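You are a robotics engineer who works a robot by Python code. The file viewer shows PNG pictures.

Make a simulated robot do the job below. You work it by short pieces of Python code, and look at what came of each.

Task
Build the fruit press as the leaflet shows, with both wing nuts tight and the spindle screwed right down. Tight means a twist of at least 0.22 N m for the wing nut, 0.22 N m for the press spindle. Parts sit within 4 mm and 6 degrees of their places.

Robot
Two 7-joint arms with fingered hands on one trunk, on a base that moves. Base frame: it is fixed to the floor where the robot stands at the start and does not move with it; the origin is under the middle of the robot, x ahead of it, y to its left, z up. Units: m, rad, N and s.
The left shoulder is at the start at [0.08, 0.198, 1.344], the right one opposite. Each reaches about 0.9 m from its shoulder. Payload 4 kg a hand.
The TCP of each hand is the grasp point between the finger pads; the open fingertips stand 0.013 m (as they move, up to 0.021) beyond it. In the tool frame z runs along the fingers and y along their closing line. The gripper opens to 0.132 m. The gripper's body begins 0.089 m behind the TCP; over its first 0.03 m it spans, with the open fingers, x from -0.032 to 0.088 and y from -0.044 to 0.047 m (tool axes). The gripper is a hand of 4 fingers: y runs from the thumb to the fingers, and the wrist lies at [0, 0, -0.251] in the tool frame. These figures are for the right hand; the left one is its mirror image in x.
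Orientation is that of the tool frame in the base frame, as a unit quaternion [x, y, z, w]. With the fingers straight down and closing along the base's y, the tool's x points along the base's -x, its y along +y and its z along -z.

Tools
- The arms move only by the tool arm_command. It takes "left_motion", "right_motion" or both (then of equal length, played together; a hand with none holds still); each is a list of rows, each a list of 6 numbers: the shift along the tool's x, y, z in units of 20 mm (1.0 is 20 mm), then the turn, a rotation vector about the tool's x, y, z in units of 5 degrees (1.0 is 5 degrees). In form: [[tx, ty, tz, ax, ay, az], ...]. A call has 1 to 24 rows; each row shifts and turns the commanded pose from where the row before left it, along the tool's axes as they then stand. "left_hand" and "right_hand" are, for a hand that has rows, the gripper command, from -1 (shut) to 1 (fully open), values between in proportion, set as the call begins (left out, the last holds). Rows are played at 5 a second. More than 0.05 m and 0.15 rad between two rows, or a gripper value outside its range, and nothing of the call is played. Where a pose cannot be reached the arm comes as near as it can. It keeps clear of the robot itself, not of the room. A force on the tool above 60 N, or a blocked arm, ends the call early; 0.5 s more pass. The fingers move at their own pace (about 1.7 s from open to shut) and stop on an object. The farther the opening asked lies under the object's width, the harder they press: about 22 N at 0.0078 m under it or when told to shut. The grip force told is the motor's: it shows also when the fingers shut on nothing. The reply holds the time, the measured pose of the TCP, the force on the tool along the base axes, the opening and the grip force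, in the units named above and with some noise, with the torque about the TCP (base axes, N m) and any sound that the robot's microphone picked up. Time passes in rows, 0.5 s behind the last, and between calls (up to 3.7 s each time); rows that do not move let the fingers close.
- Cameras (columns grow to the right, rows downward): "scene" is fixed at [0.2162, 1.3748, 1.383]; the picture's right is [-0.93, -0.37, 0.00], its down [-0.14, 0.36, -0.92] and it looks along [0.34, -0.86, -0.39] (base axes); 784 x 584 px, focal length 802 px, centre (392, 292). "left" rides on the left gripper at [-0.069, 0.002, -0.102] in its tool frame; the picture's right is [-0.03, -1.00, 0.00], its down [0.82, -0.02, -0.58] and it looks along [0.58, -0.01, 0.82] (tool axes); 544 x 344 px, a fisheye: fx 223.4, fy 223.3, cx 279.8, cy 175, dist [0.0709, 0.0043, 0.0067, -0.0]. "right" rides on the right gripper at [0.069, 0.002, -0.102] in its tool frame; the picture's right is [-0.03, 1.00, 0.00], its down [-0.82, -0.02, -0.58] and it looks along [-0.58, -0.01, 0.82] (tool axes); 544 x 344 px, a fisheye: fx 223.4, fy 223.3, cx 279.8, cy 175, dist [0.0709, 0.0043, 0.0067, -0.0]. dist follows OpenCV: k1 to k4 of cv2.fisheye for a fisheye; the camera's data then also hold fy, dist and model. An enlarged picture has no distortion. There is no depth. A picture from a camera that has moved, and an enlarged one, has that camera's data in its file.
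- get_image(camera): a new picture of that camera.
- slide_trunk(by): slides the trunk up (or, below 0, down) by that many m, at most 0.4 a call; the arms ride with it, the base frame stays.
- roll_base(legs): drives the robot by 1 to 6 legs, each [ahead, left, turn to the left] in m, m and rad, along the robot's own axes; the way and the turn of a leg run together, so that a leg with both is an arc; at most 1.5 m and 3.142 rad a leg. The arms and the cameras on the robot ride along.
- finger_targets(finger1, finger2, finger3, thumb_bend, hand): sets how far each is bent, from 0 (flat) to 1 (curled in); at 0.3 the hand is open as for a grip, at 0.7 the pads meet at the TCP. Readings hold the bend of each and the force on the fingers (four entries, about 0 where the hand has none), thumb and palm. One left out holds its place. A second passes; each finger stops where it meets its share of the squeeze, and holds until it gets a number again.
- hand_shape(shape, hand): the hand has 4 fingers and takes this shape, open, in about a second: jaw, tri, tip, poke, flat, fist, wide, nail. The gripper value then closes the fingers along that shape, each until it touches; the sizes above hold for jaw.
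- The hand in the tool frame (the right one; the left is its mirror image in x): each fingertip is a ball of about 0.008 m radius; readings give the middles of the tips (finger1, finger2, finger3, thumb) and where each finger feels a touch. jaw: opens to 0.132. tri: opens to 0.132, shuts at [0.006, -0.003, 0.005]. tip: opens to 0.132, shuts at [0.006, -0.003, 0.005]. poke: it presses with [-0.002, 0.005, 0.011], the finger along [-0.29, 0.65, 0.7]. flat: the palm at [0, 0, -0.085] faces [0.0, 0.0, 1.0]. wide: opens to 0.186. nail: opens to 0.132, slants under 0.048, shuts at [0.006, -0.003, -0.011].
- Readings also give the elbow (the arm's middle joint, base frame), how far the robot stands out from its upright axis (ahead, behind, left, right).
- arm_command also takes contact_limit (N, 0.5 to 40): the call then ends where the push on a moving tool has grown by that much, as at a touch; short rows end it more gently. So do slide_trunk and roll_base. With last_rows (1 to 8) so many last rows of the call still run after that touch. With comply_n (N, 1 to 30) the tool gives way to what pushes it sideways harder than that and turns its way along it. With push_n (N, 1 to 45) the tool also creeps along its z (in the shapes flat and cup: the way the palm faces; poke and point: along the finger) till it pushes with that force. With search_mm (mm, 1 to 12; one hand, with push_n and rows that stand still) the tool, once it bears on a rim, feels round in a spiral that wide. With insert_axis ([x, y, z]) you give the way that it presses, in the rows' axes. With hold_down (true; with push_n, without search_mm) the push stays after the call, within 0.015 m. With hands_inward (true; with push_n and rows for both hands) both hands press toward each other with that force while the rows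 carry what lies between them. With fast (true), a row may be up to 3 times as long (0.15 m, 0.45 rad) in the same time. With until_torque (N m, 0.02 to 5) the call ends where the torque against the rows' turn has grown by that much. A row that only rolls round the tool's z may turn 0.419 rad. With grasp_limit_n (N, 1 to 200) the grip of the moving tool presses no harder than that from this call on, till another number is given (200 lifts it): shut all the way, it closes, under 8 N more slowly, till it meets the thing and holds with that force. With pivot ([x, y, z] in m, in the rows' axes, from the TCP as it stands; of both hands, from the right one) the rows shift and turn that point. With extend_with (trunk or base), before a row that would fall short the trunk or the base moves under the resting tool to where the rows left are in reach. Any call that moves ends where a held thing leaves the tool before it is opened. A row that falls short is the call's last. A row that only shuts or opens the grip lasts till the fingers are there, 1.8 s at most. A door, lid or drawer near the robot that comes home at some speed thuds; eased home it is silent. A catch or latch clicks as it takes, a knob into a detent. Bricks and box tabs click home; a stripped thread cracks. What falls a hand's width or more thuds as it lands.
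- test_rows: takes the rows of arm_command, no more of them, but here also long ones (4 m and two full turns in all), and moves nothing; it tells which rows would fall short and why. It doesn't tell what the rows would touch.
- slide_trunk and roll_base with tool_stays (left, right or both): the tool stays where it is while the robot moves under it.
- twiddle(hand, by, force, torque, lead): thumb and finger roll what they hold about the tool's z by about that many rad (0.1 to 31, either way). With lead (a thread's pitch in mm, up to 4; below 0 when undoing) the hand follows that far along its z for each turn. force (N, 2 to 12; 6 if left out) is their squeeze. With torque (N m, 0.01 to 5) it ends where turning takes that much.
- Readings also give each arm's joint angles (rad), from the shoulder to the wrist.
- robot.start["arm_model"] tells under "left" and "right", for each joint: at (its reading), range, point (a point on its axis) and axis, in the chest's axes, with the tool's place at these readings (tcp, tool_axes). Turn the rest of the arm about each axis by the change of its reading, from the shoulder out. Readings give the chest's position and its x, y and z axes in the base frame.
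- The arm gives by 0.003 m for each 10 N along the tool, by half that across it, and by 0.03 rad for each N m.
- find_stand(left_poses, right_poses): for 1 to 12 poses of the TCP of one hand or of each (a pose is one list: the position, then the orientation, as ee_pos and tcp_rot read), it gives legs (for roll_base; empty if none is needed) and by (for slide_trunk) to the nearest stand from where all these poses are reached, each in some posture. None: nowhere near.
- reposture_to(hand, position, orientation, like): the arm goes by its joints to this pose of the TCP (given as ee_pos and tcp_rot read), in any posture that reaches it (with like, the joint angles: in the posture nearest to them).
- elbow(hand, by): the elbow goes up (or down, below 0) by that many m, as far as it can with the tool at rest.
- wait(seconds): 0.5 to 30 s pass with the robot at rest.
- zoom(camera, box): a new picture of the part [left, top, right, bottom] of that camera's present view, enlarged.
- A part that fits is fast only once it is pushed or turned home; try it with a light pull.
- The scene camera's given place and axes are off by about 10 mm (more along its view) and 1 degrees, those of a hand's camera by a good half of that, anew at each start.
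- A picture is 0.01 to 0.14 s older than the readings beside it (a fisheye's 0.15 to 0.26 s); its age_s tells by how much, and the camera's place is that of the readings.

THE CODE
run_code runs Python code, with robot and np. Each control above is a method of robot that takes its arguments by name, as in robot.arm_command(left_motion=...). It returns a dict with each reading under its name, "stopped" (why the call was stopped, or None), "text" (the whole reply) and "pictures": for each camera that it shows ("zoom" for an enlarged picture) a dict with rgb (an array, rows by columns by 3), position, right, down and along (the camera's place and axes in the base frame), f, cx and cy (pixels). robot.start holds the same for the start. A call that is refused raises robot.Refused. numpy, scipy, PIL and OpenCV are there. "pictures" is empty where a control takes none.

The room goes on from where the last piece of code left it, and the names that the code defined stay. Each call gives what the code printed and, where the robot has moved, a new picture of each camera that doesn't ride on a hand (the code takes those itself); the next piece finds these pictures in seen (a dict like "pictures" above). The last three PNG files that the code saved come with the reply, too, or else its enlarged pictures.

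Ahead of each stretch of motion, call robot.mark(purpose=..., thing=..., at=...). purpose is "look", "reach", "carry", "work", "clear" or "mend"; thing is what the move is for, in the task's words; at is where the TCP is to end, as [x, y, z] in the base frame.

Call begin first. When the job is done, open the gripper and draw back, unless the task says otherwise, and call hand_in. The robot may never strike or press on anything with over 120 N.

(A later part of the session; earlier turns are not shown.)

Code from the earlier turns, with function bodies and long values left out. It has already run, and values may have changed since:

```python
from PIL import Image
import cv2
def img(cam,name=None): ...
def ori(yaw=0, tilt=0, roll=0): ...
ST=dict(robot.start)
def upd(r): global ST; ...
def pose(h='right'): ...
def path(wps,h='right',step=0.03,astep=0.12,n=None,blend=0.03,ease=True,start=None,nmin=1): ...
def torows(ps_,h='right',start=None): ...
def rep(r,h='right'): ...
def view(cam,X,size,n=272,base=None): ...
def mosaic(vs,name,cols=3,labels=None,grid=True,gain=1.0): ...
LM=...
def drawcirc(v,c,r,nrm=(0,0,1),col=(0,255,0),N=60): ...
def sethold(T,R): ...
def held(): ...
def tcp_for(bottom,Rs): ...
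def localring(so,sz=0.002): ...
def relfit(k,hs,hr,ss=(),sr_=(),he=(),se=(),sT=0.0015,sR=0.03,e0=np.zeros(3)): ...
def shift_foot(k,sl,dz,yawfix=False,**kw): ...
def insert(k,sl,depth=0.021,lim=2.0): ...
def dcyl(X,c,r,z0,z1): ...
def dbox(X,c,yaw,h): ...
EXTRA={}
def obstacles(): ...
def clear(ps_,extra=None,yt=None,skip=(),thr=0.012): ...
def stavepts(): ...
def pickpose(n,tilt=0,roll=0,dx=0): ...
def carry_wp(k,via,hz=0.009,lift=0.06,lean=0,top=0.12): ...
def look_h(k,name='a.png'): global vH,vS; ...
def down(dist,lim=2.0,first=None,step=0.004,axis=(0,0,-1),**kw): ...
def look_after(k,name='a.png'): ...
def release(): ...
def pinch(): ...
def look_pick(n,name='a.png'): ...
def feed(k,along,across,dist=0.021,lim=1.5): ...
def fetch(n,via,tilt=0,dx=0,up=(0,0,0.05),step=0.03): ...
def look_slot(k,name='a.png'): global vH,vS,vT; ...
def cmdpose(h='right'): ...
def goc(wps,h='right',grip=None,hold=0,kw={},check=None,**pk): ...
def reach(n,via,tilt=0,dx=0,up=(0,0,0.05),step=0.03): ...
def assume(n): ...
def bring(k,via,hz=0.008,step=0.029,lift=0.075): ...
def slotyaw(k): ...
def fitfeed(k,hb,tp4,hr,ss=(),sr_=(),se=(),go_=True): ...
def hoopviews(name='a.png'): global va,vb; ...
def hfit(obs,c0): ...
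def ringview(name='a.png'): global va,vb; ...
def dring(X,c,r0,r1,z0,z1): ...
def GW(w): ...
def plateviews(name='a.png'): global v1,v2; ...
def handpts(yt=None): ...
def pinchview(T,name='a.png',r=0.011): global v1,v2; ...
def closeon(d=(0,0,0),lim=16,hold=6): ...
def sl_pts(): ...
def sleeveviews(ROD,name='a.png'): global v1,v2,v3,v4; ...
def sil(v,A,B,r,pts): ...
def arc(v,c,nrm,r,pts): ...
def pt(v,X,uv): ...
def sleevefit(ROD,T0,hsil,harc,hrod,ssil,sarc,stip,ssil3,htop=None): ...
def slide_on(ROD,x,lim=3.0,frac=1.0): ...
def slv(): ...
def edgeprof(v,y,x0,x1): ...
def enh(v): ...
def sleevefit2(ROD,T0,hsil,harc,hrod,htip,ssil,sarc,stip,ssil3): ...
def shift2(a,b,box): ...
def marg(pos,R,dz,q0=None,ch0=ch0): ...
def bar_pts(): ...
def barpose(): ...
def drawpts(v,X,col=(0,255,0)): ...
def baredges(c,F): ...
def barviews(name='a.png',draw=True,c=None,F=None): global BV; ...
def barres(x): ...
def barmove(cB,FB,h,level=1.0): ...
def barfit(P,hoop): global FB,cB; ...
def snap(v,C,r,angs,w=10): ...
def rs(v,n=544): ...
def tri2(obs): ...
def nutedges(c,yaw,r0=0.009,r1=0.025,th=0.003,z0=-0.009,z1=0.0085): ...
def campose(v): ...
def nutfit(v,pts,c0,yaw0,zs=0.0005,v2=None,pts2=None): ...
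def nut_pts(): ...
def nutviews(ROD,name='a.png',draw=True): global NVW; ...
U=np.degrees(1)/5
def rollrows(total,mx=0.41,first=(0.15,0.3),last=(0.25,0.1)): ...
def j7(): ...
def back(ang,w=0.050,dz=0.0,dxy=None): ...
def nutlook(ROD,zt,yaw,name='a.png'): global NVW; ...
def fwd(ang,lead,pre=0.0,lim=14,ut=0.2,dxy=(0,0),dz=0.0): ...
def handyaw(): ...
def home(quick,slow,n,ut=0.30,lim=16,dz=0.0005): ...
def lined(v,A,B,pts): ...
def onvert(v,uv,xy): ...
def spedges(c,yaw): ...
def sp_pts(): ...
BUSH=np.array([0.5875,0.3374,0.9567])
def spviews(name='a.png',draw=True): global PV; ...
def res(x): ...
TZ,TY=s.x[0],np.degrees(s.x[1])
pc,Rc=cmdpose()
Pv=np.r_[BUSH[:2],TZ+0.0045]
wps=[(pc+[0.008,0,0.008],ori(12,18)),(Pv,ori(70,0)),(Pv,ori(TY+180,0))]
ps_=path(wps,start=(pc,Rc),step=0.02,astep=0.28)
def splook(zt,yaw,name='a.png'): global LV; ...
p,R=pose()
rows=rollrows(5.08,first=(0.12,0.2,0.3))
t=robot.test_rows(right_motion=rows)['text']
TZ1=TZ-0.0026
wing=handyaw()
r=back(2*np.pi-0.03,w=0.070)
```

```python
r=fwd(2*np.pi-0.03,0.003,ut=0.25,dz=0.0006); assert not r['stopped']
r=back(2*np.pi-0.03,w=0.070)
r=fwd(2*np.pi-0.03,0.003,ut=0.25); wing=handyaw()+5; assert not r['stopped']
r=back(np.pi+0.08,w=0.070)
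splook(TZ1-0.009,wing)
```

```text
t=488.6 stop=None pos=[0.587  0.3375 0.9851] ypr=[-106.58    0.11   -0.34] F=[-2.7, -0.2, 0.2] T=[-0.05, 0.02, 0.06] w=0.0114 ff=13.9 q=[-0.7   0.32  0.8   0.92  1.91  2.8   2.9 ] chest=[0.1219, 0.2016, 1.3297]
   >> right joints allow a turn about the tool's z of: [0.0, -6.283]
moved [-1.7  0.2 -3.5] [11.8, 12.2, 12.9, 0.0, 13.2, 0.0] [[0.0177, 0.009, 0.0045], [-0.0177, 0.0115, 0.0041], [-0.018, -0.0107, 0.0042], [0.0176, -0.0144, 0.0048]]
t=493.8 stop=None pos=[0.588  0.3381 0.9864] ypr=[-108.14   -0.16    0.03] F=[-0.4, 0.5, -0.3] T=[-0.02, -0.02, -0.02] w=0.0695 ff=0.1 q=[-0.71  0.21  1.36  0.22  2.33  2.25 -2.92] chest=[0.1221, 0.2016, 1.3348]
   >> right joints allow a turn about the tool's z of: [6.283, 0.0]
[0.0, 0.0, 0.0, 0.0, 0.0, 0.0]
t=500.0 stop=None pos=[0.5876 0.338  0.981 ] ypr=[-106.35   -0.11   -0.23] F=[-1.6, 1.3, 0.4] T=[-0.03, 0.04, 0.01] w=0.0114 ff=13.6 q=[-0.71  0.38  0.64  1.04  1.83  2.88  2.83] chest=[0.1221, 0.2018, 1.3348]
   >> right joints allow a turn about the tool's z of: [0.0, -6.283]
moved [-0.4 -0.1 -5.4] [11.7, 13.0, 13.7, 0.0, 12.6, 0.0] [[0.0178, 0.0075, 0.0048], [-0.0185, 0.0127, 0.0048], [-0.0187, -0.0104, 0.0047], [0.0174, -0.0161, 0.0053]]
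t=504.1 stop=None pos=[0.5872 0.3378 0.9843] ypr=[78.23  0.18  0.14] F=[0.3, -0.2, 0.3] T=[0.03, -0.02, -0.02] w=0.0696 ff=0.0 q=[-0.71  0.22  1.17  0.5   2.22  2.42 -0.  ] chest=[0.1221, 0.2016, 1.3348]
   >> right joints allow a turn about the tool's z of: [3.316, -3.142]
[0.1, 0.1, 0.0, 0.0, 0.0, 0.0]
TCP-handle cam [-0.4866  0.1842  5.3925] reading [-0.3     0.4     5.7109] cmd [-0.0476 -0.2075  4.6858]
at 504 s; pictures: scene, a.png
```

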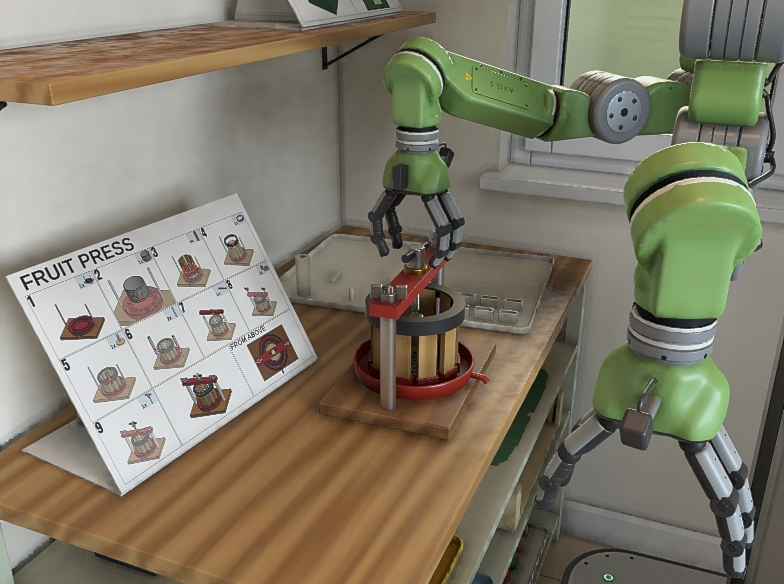

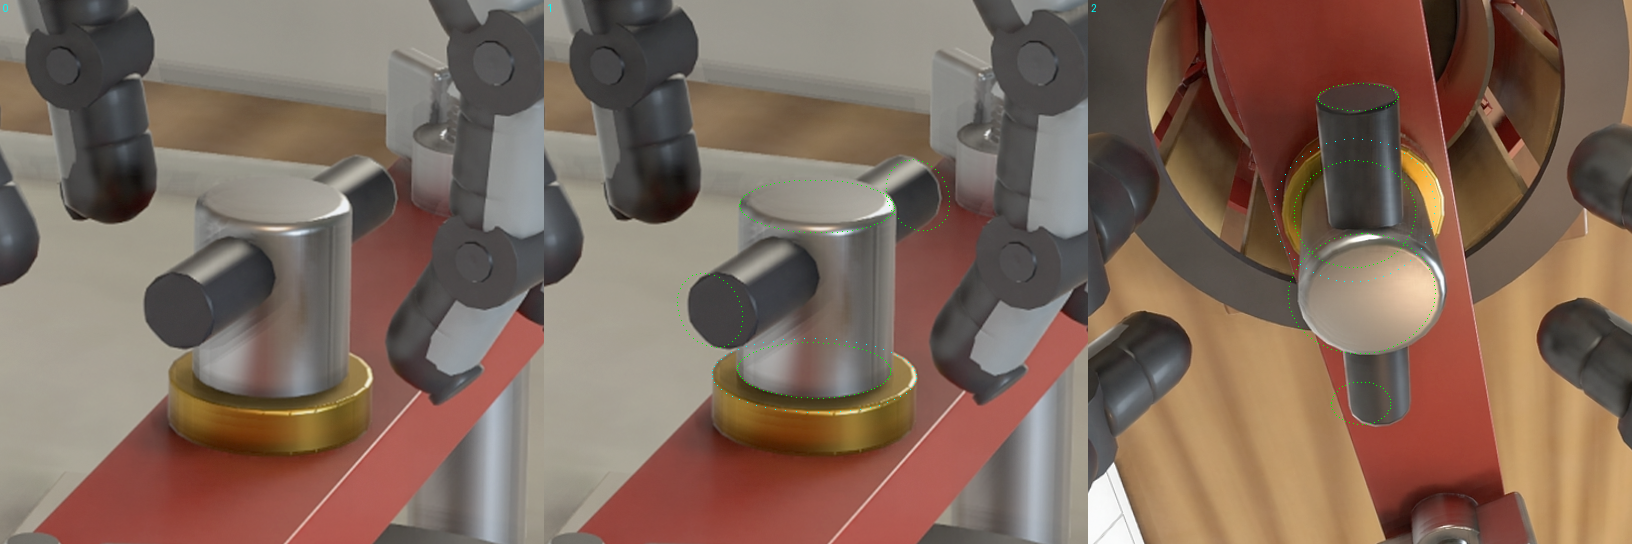

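```python
r=home(0.75,2.4,14,dz=0.0007)
splook(TZ1-0.0099,handyaw()+7)
```

```text
t=508.9 stop=stopped in row 11 (right hand): the torque grew by the amount asked; the commanded pose is now the measured one pos=[0.5875 0.3377 0.9807] ypr=[-13.55   0.33  -0.15] F=[-1.9, 0.1, 0.0] T=[0.02, 0.09, -0.01] w=0.0089 ff=15.9 q=[-0.71  0.29  0.86  0.85  2.02  2.67  1.4 ] chest=[0.1218, 0.2016, 1.3348]
   >> right joints allow a turn about the tool's z of: [1.745, -4.712] | stopped in row 11 (right hand): the torque grew by the amount asked; the commanded pose is now the measured one
turned 1.6019750618031259 [ 0.3 -0.1 -3.6] [15.3, 13.9, 14.5, 0.0, 15.0, 0.0] [[0.0183, 0.0096, 0.0048], [-0.0173, 0.0127, 0.0043], [-0.0179, -0.009, 0.0036], [0.019, -0.0124, 0.0047]]
TCP-handle cam [ 0.4767 -0.8454  3.6235] reading [0.     0.3    3.0109] cmd [-0.5327 -0.2436  3.9097]
at 509 s; pictures: scene, a.png
```

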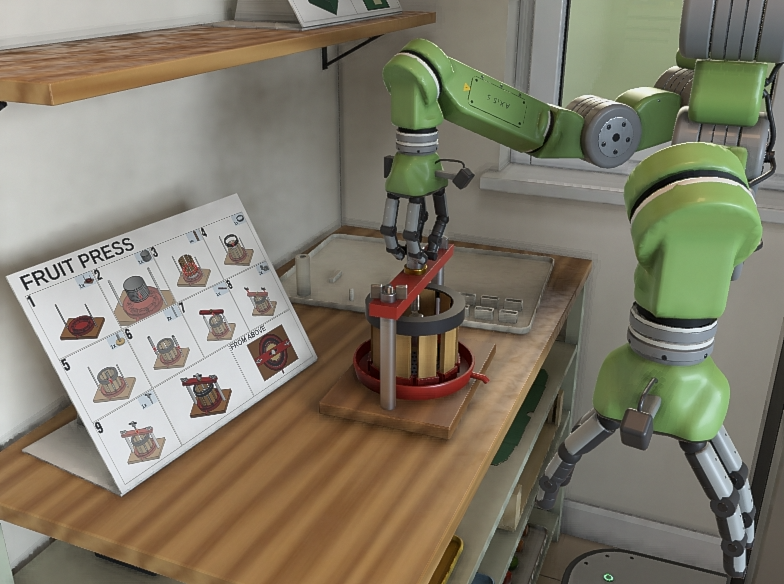

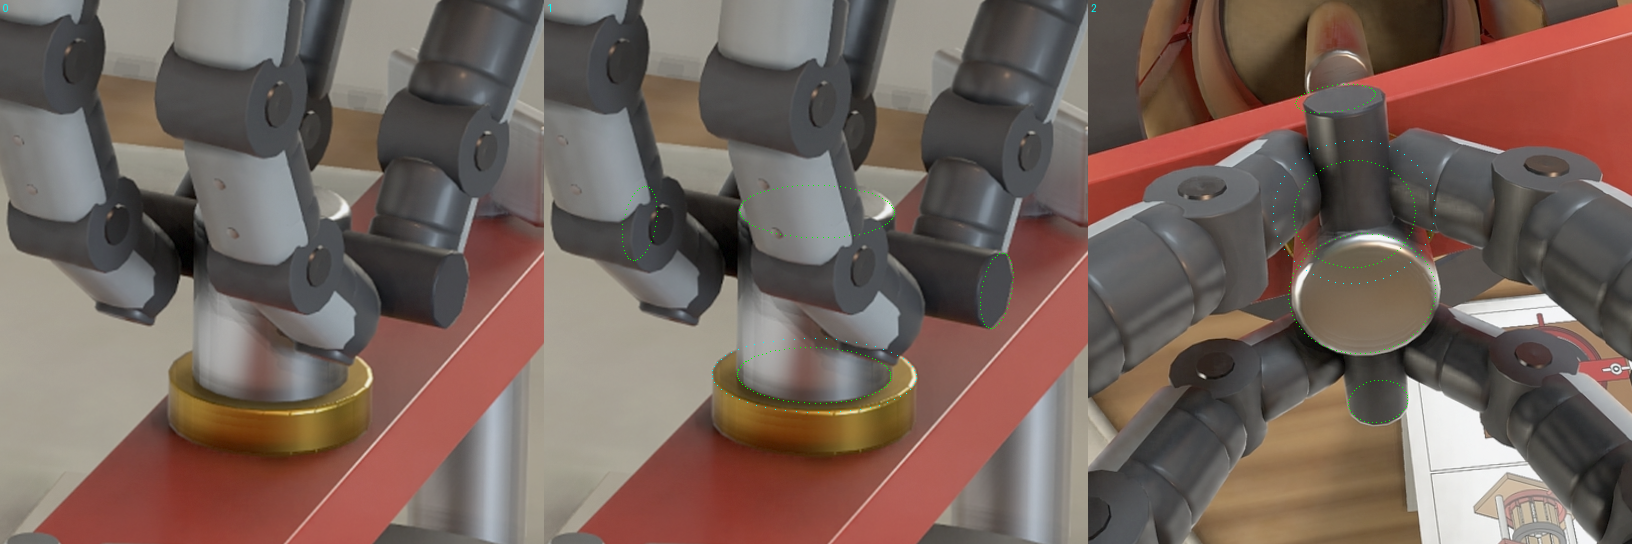

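```python
vb=list(LV); y0=handyaw()
r=upd(robot.arm_command(right_motion=[[0,0,0,0,0,0.023*U]]*3+[[0]*6]*2,until_torque=0.5)); rep(r); print(y0-handyaw(),r['right_finger forces'],r['right_fingertips'])
splook(TZ1-0.0099,y0+7); print('handle end shift',shift2(vb[0],LV[0],(405,250,475,335)))
```

```text
t=511.0 stop=None pos=[0.5875 0.3379 0.9808] ypr=[-16.68   0.21  -0.15] F=[-1.4, -0.1, 0.5] T=[-0.02, 0.03, 0.35] w=0.009 ff=15.8 q=[-0.71  0.28  0.88  0.83  2.05  2.63  1.48] chest=[0.1211, 0.2024, 1.3373]
   >> right joints allow a turn about the tool's z of: [1.571, -4.712]
3.1279955384858944 [12.9, 17.2, 11.9, 0.1, 18.4, 0.0] [[0.0176, 0.0086, 0.005], [-0.0179, 0.0136, 0.0045], [-0.0179, -0.009, 0.0036], [0.0179, -0.0136, 0.0057]]
TCP-handle cam [ 0.088  -1.3655  4.2638] reading [0.     0.5    3.1109] cmd [-0.7813 -0.2852  4.261 ]
handle end shift (0, 0, 0.97)
at 511 s; pictures: scene, a.png
```

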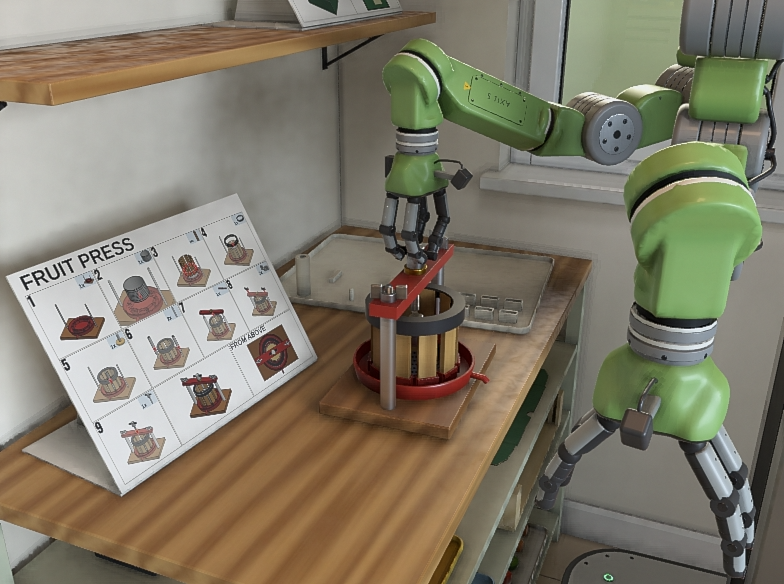

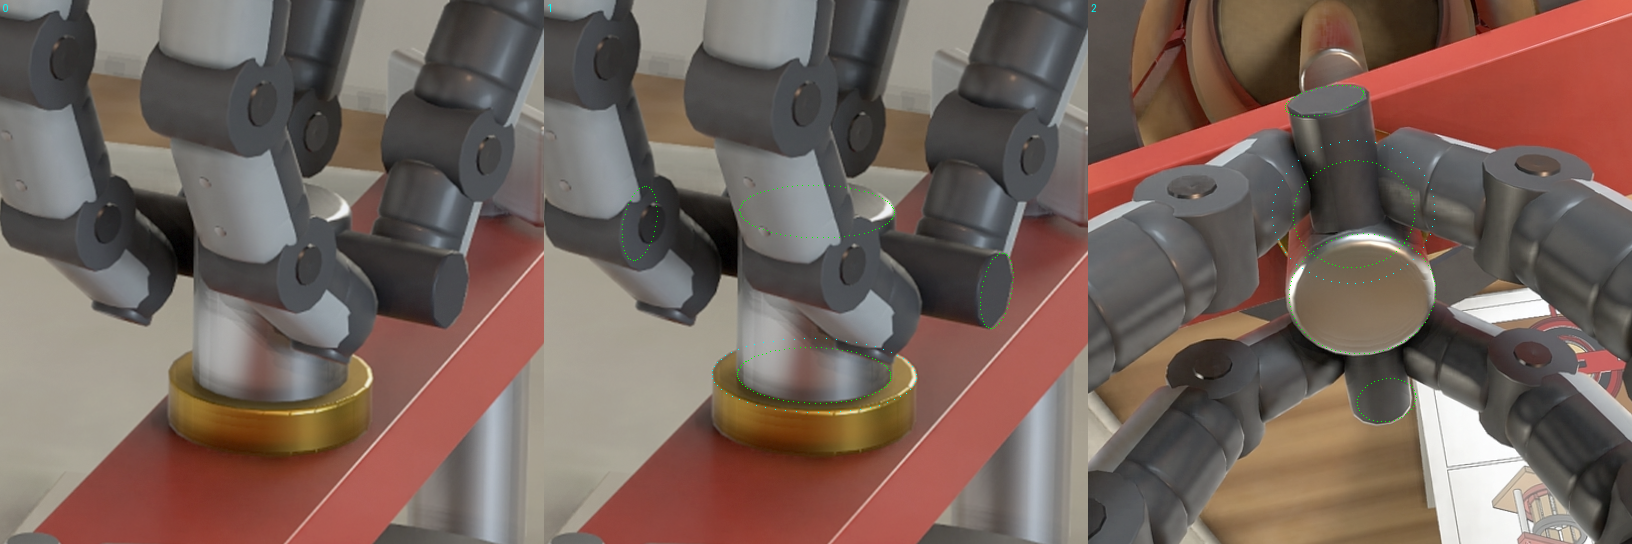

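```python
EXTRA['sphead']=lambda X:dcyl(X,BUSH,0.01275,0.95,0.986); EXTRA['tbar']=lambda X:dbox(X,np.r_[BUSH[:2],0.9777],y0+7,np.array([0.033,0.006,0.006]))
pc,Rc=cmdpose(); PE=np.array([0.43,0.17,1.07])
robot.mark(purpose='clear',thing='press spindle',at=[float(v_) for v_ in PE])
ps_=path([(pc+[0,0,0.05],Rc),(PE,ori(20,25))],start=(pc,Rc),step=0.03); print(clear(ps_,yt=[0.055]*4))
rows=[[0]*6]+torows(ps_,start=(pc,Rc)); t=robot.test_rows(right_motion=rows)['text']; assert 'every row' in t,t
r=upd(robot.arm_command(right_motion=rows,right_hand=GW(0.095))); rep(r)
ps=img('scene'); ph=img('right')
vs=[view('scene',np.r_[BUSH[:2],0.88],0.34,n=800,base=ps),view('right',np.r_[BUSH[:2],0.88],0.36,n=800,base=ph)]
mosaic(vs,'a.png',cols=2,gain=1.2,grid=False)
z=robot.zoom(camera='scene',box=[0,180,330,500])['pictures']['zoom']; Image.fromarray(z['rgb']).save('b.png')
```

```text
11 rows; close to: {}
{}
t=515.9 stop=None pos=[0.4298 0.1702 1.0706] ypr=[ 19.91 -25.02   0.19] F=[-0.1, 0.7, -0.1] T=[-0.01, 0.01, 0.0] w=0.0948 ff=0.0 q=[-0.79 -1.05  1.39  2.04  1.89  2.59  0.84] chest=[0.1214, 0.201, 1.3317]
   >> right joints allow a turn about the tool's z of: [2.269, -3.84]
at 516 s; pictures: scene, a.png, b.png
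```

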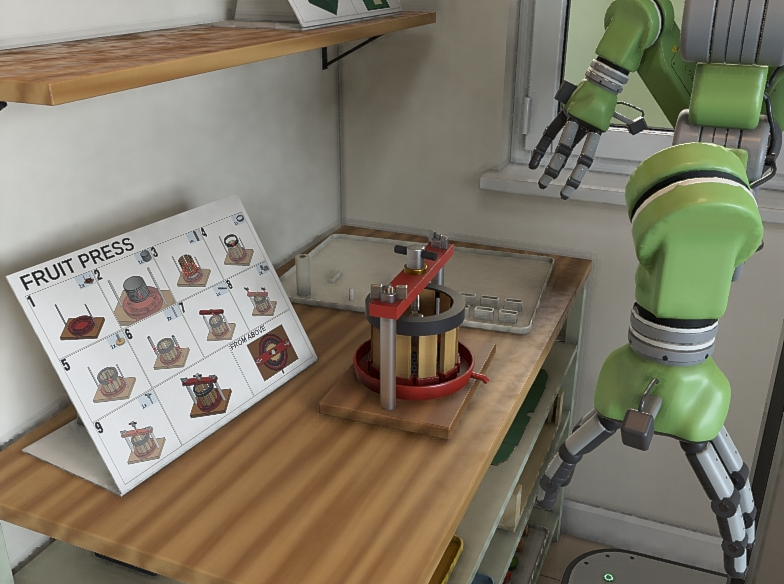

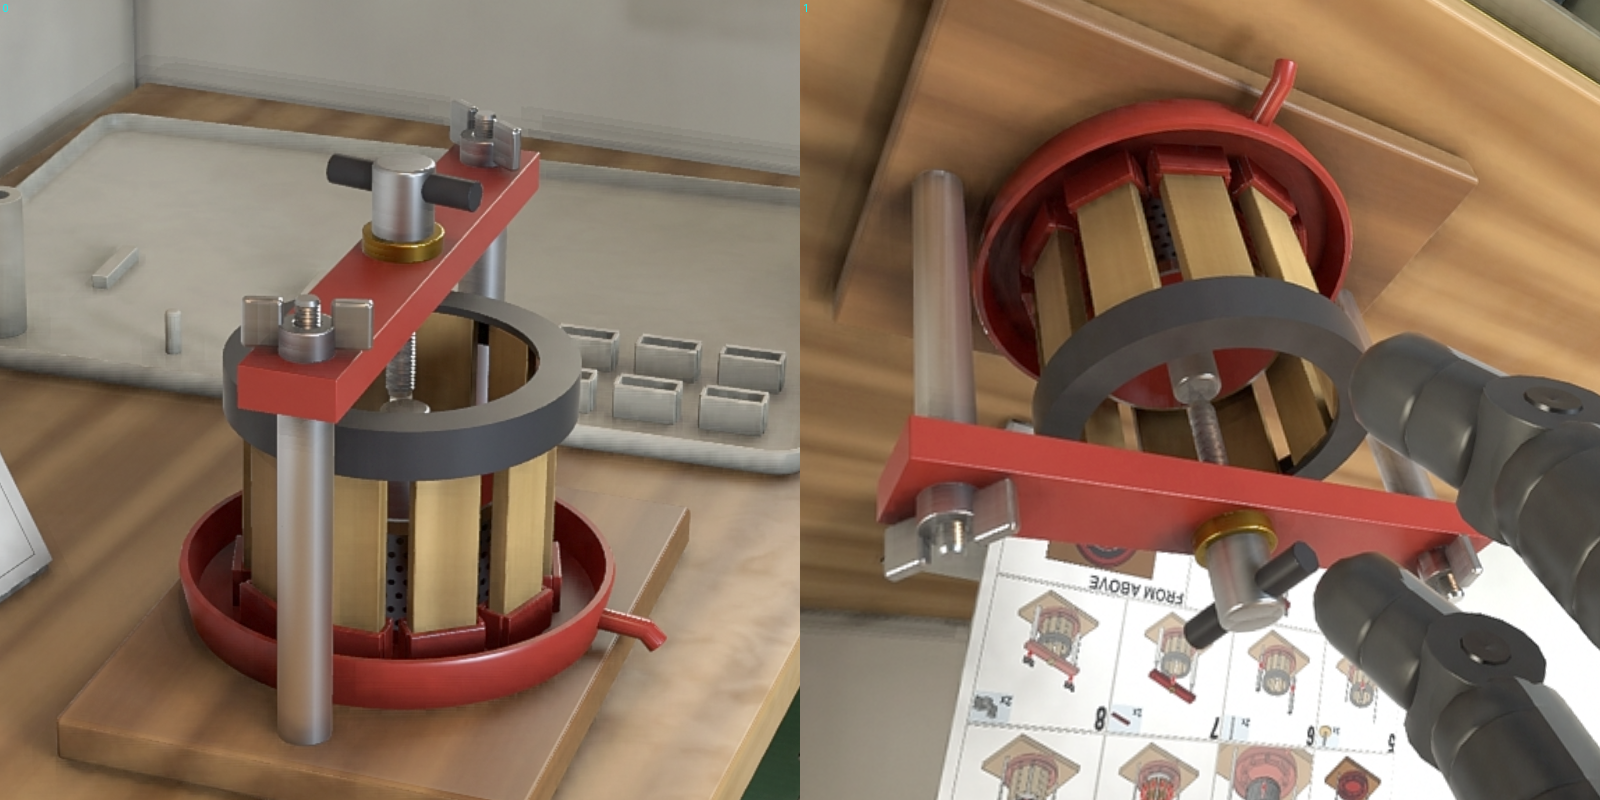

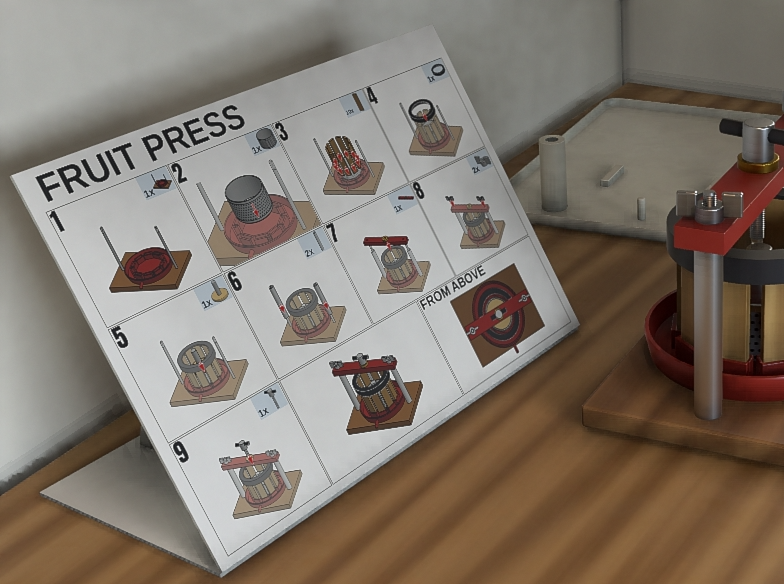

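```python
ps=img('scene')
vs=[view('scene',np.r_[LM['rodF'][:2],0.95],0.08,n=500,base=ps),view('scene',np.r_[BUSH[:2],0.965],0.08,n=500,base=ps),view('scene',np.r_[LM['rodN'][:2],0.95],0.08,n=500,base=ps),
    view('scene',np.r_[BUSH[:2],0.885],0.08,n=500,base=ps),view('scene',np.array([0.70,-0.07,0.78]),0.6,n=500,base=ps)]
z=robot.zoom(camera='scene',box=[170,362,240,432])['pictures']['zoom']; vs.append(dict(rgb=cv2.resize(z['rgb'],(500,500))))
mosaic(vs,'a.png',cols=3,gain=1.2,grid=False)
print(ST['left_force'],ST['right_force'],ST['left_width'],ST['right_width'])
```

```text
[0.8, 0.5, -0.4] [-0.1, 0.7, -0.1] 0.1317 0.0948
at 516 s; pictures: a.png
```

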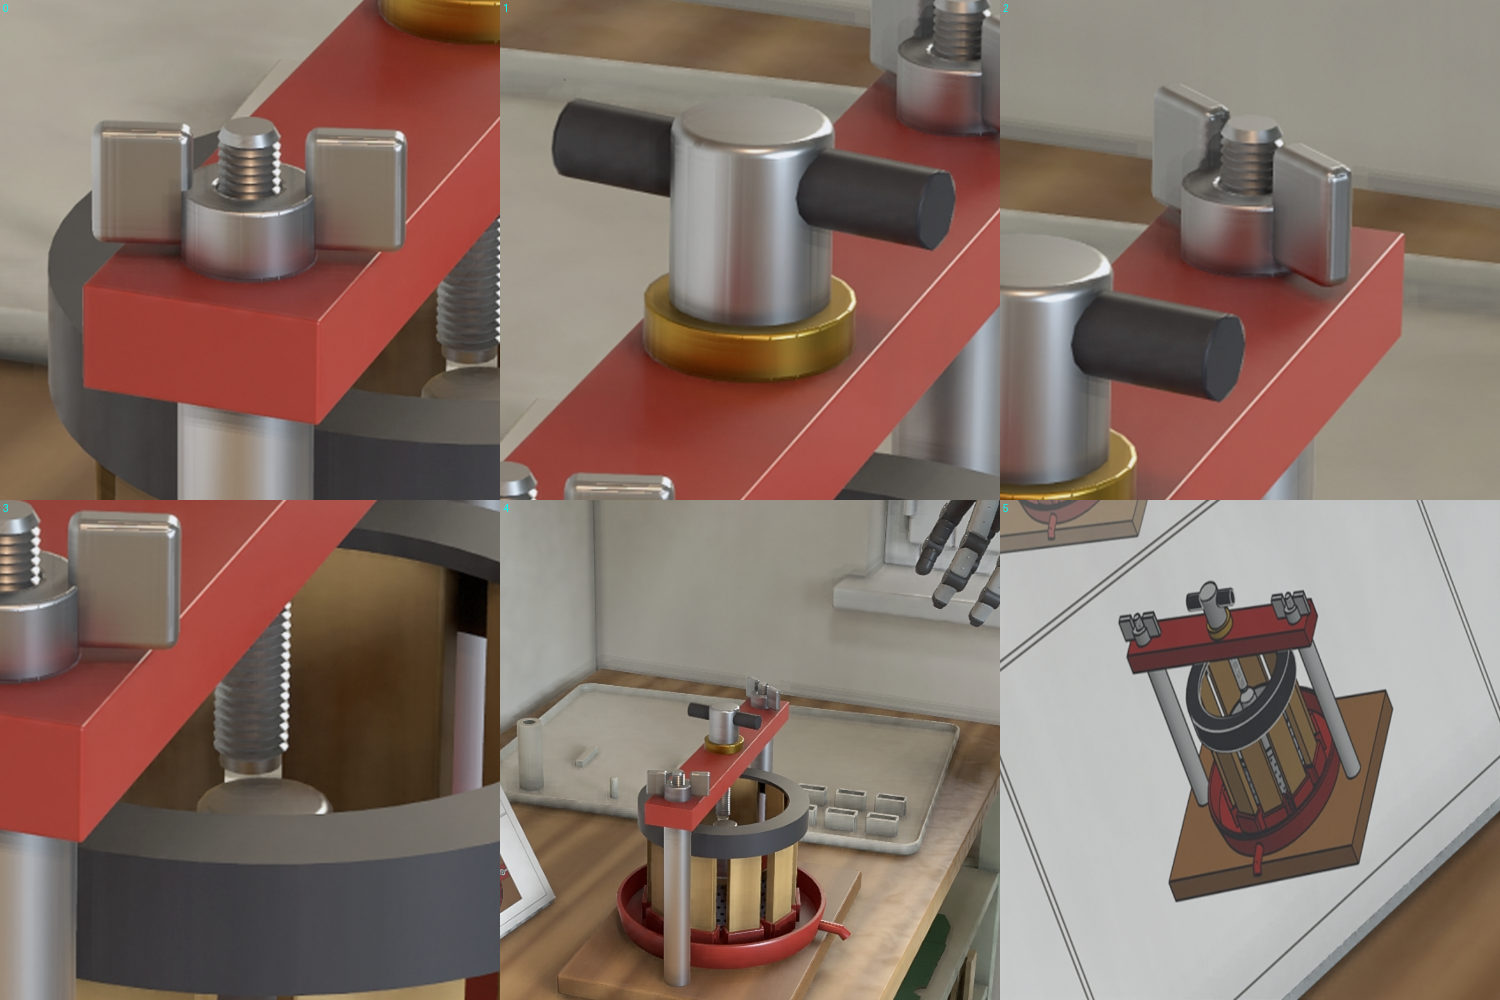

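Request:
hand_in()

```text
Handed in.
```

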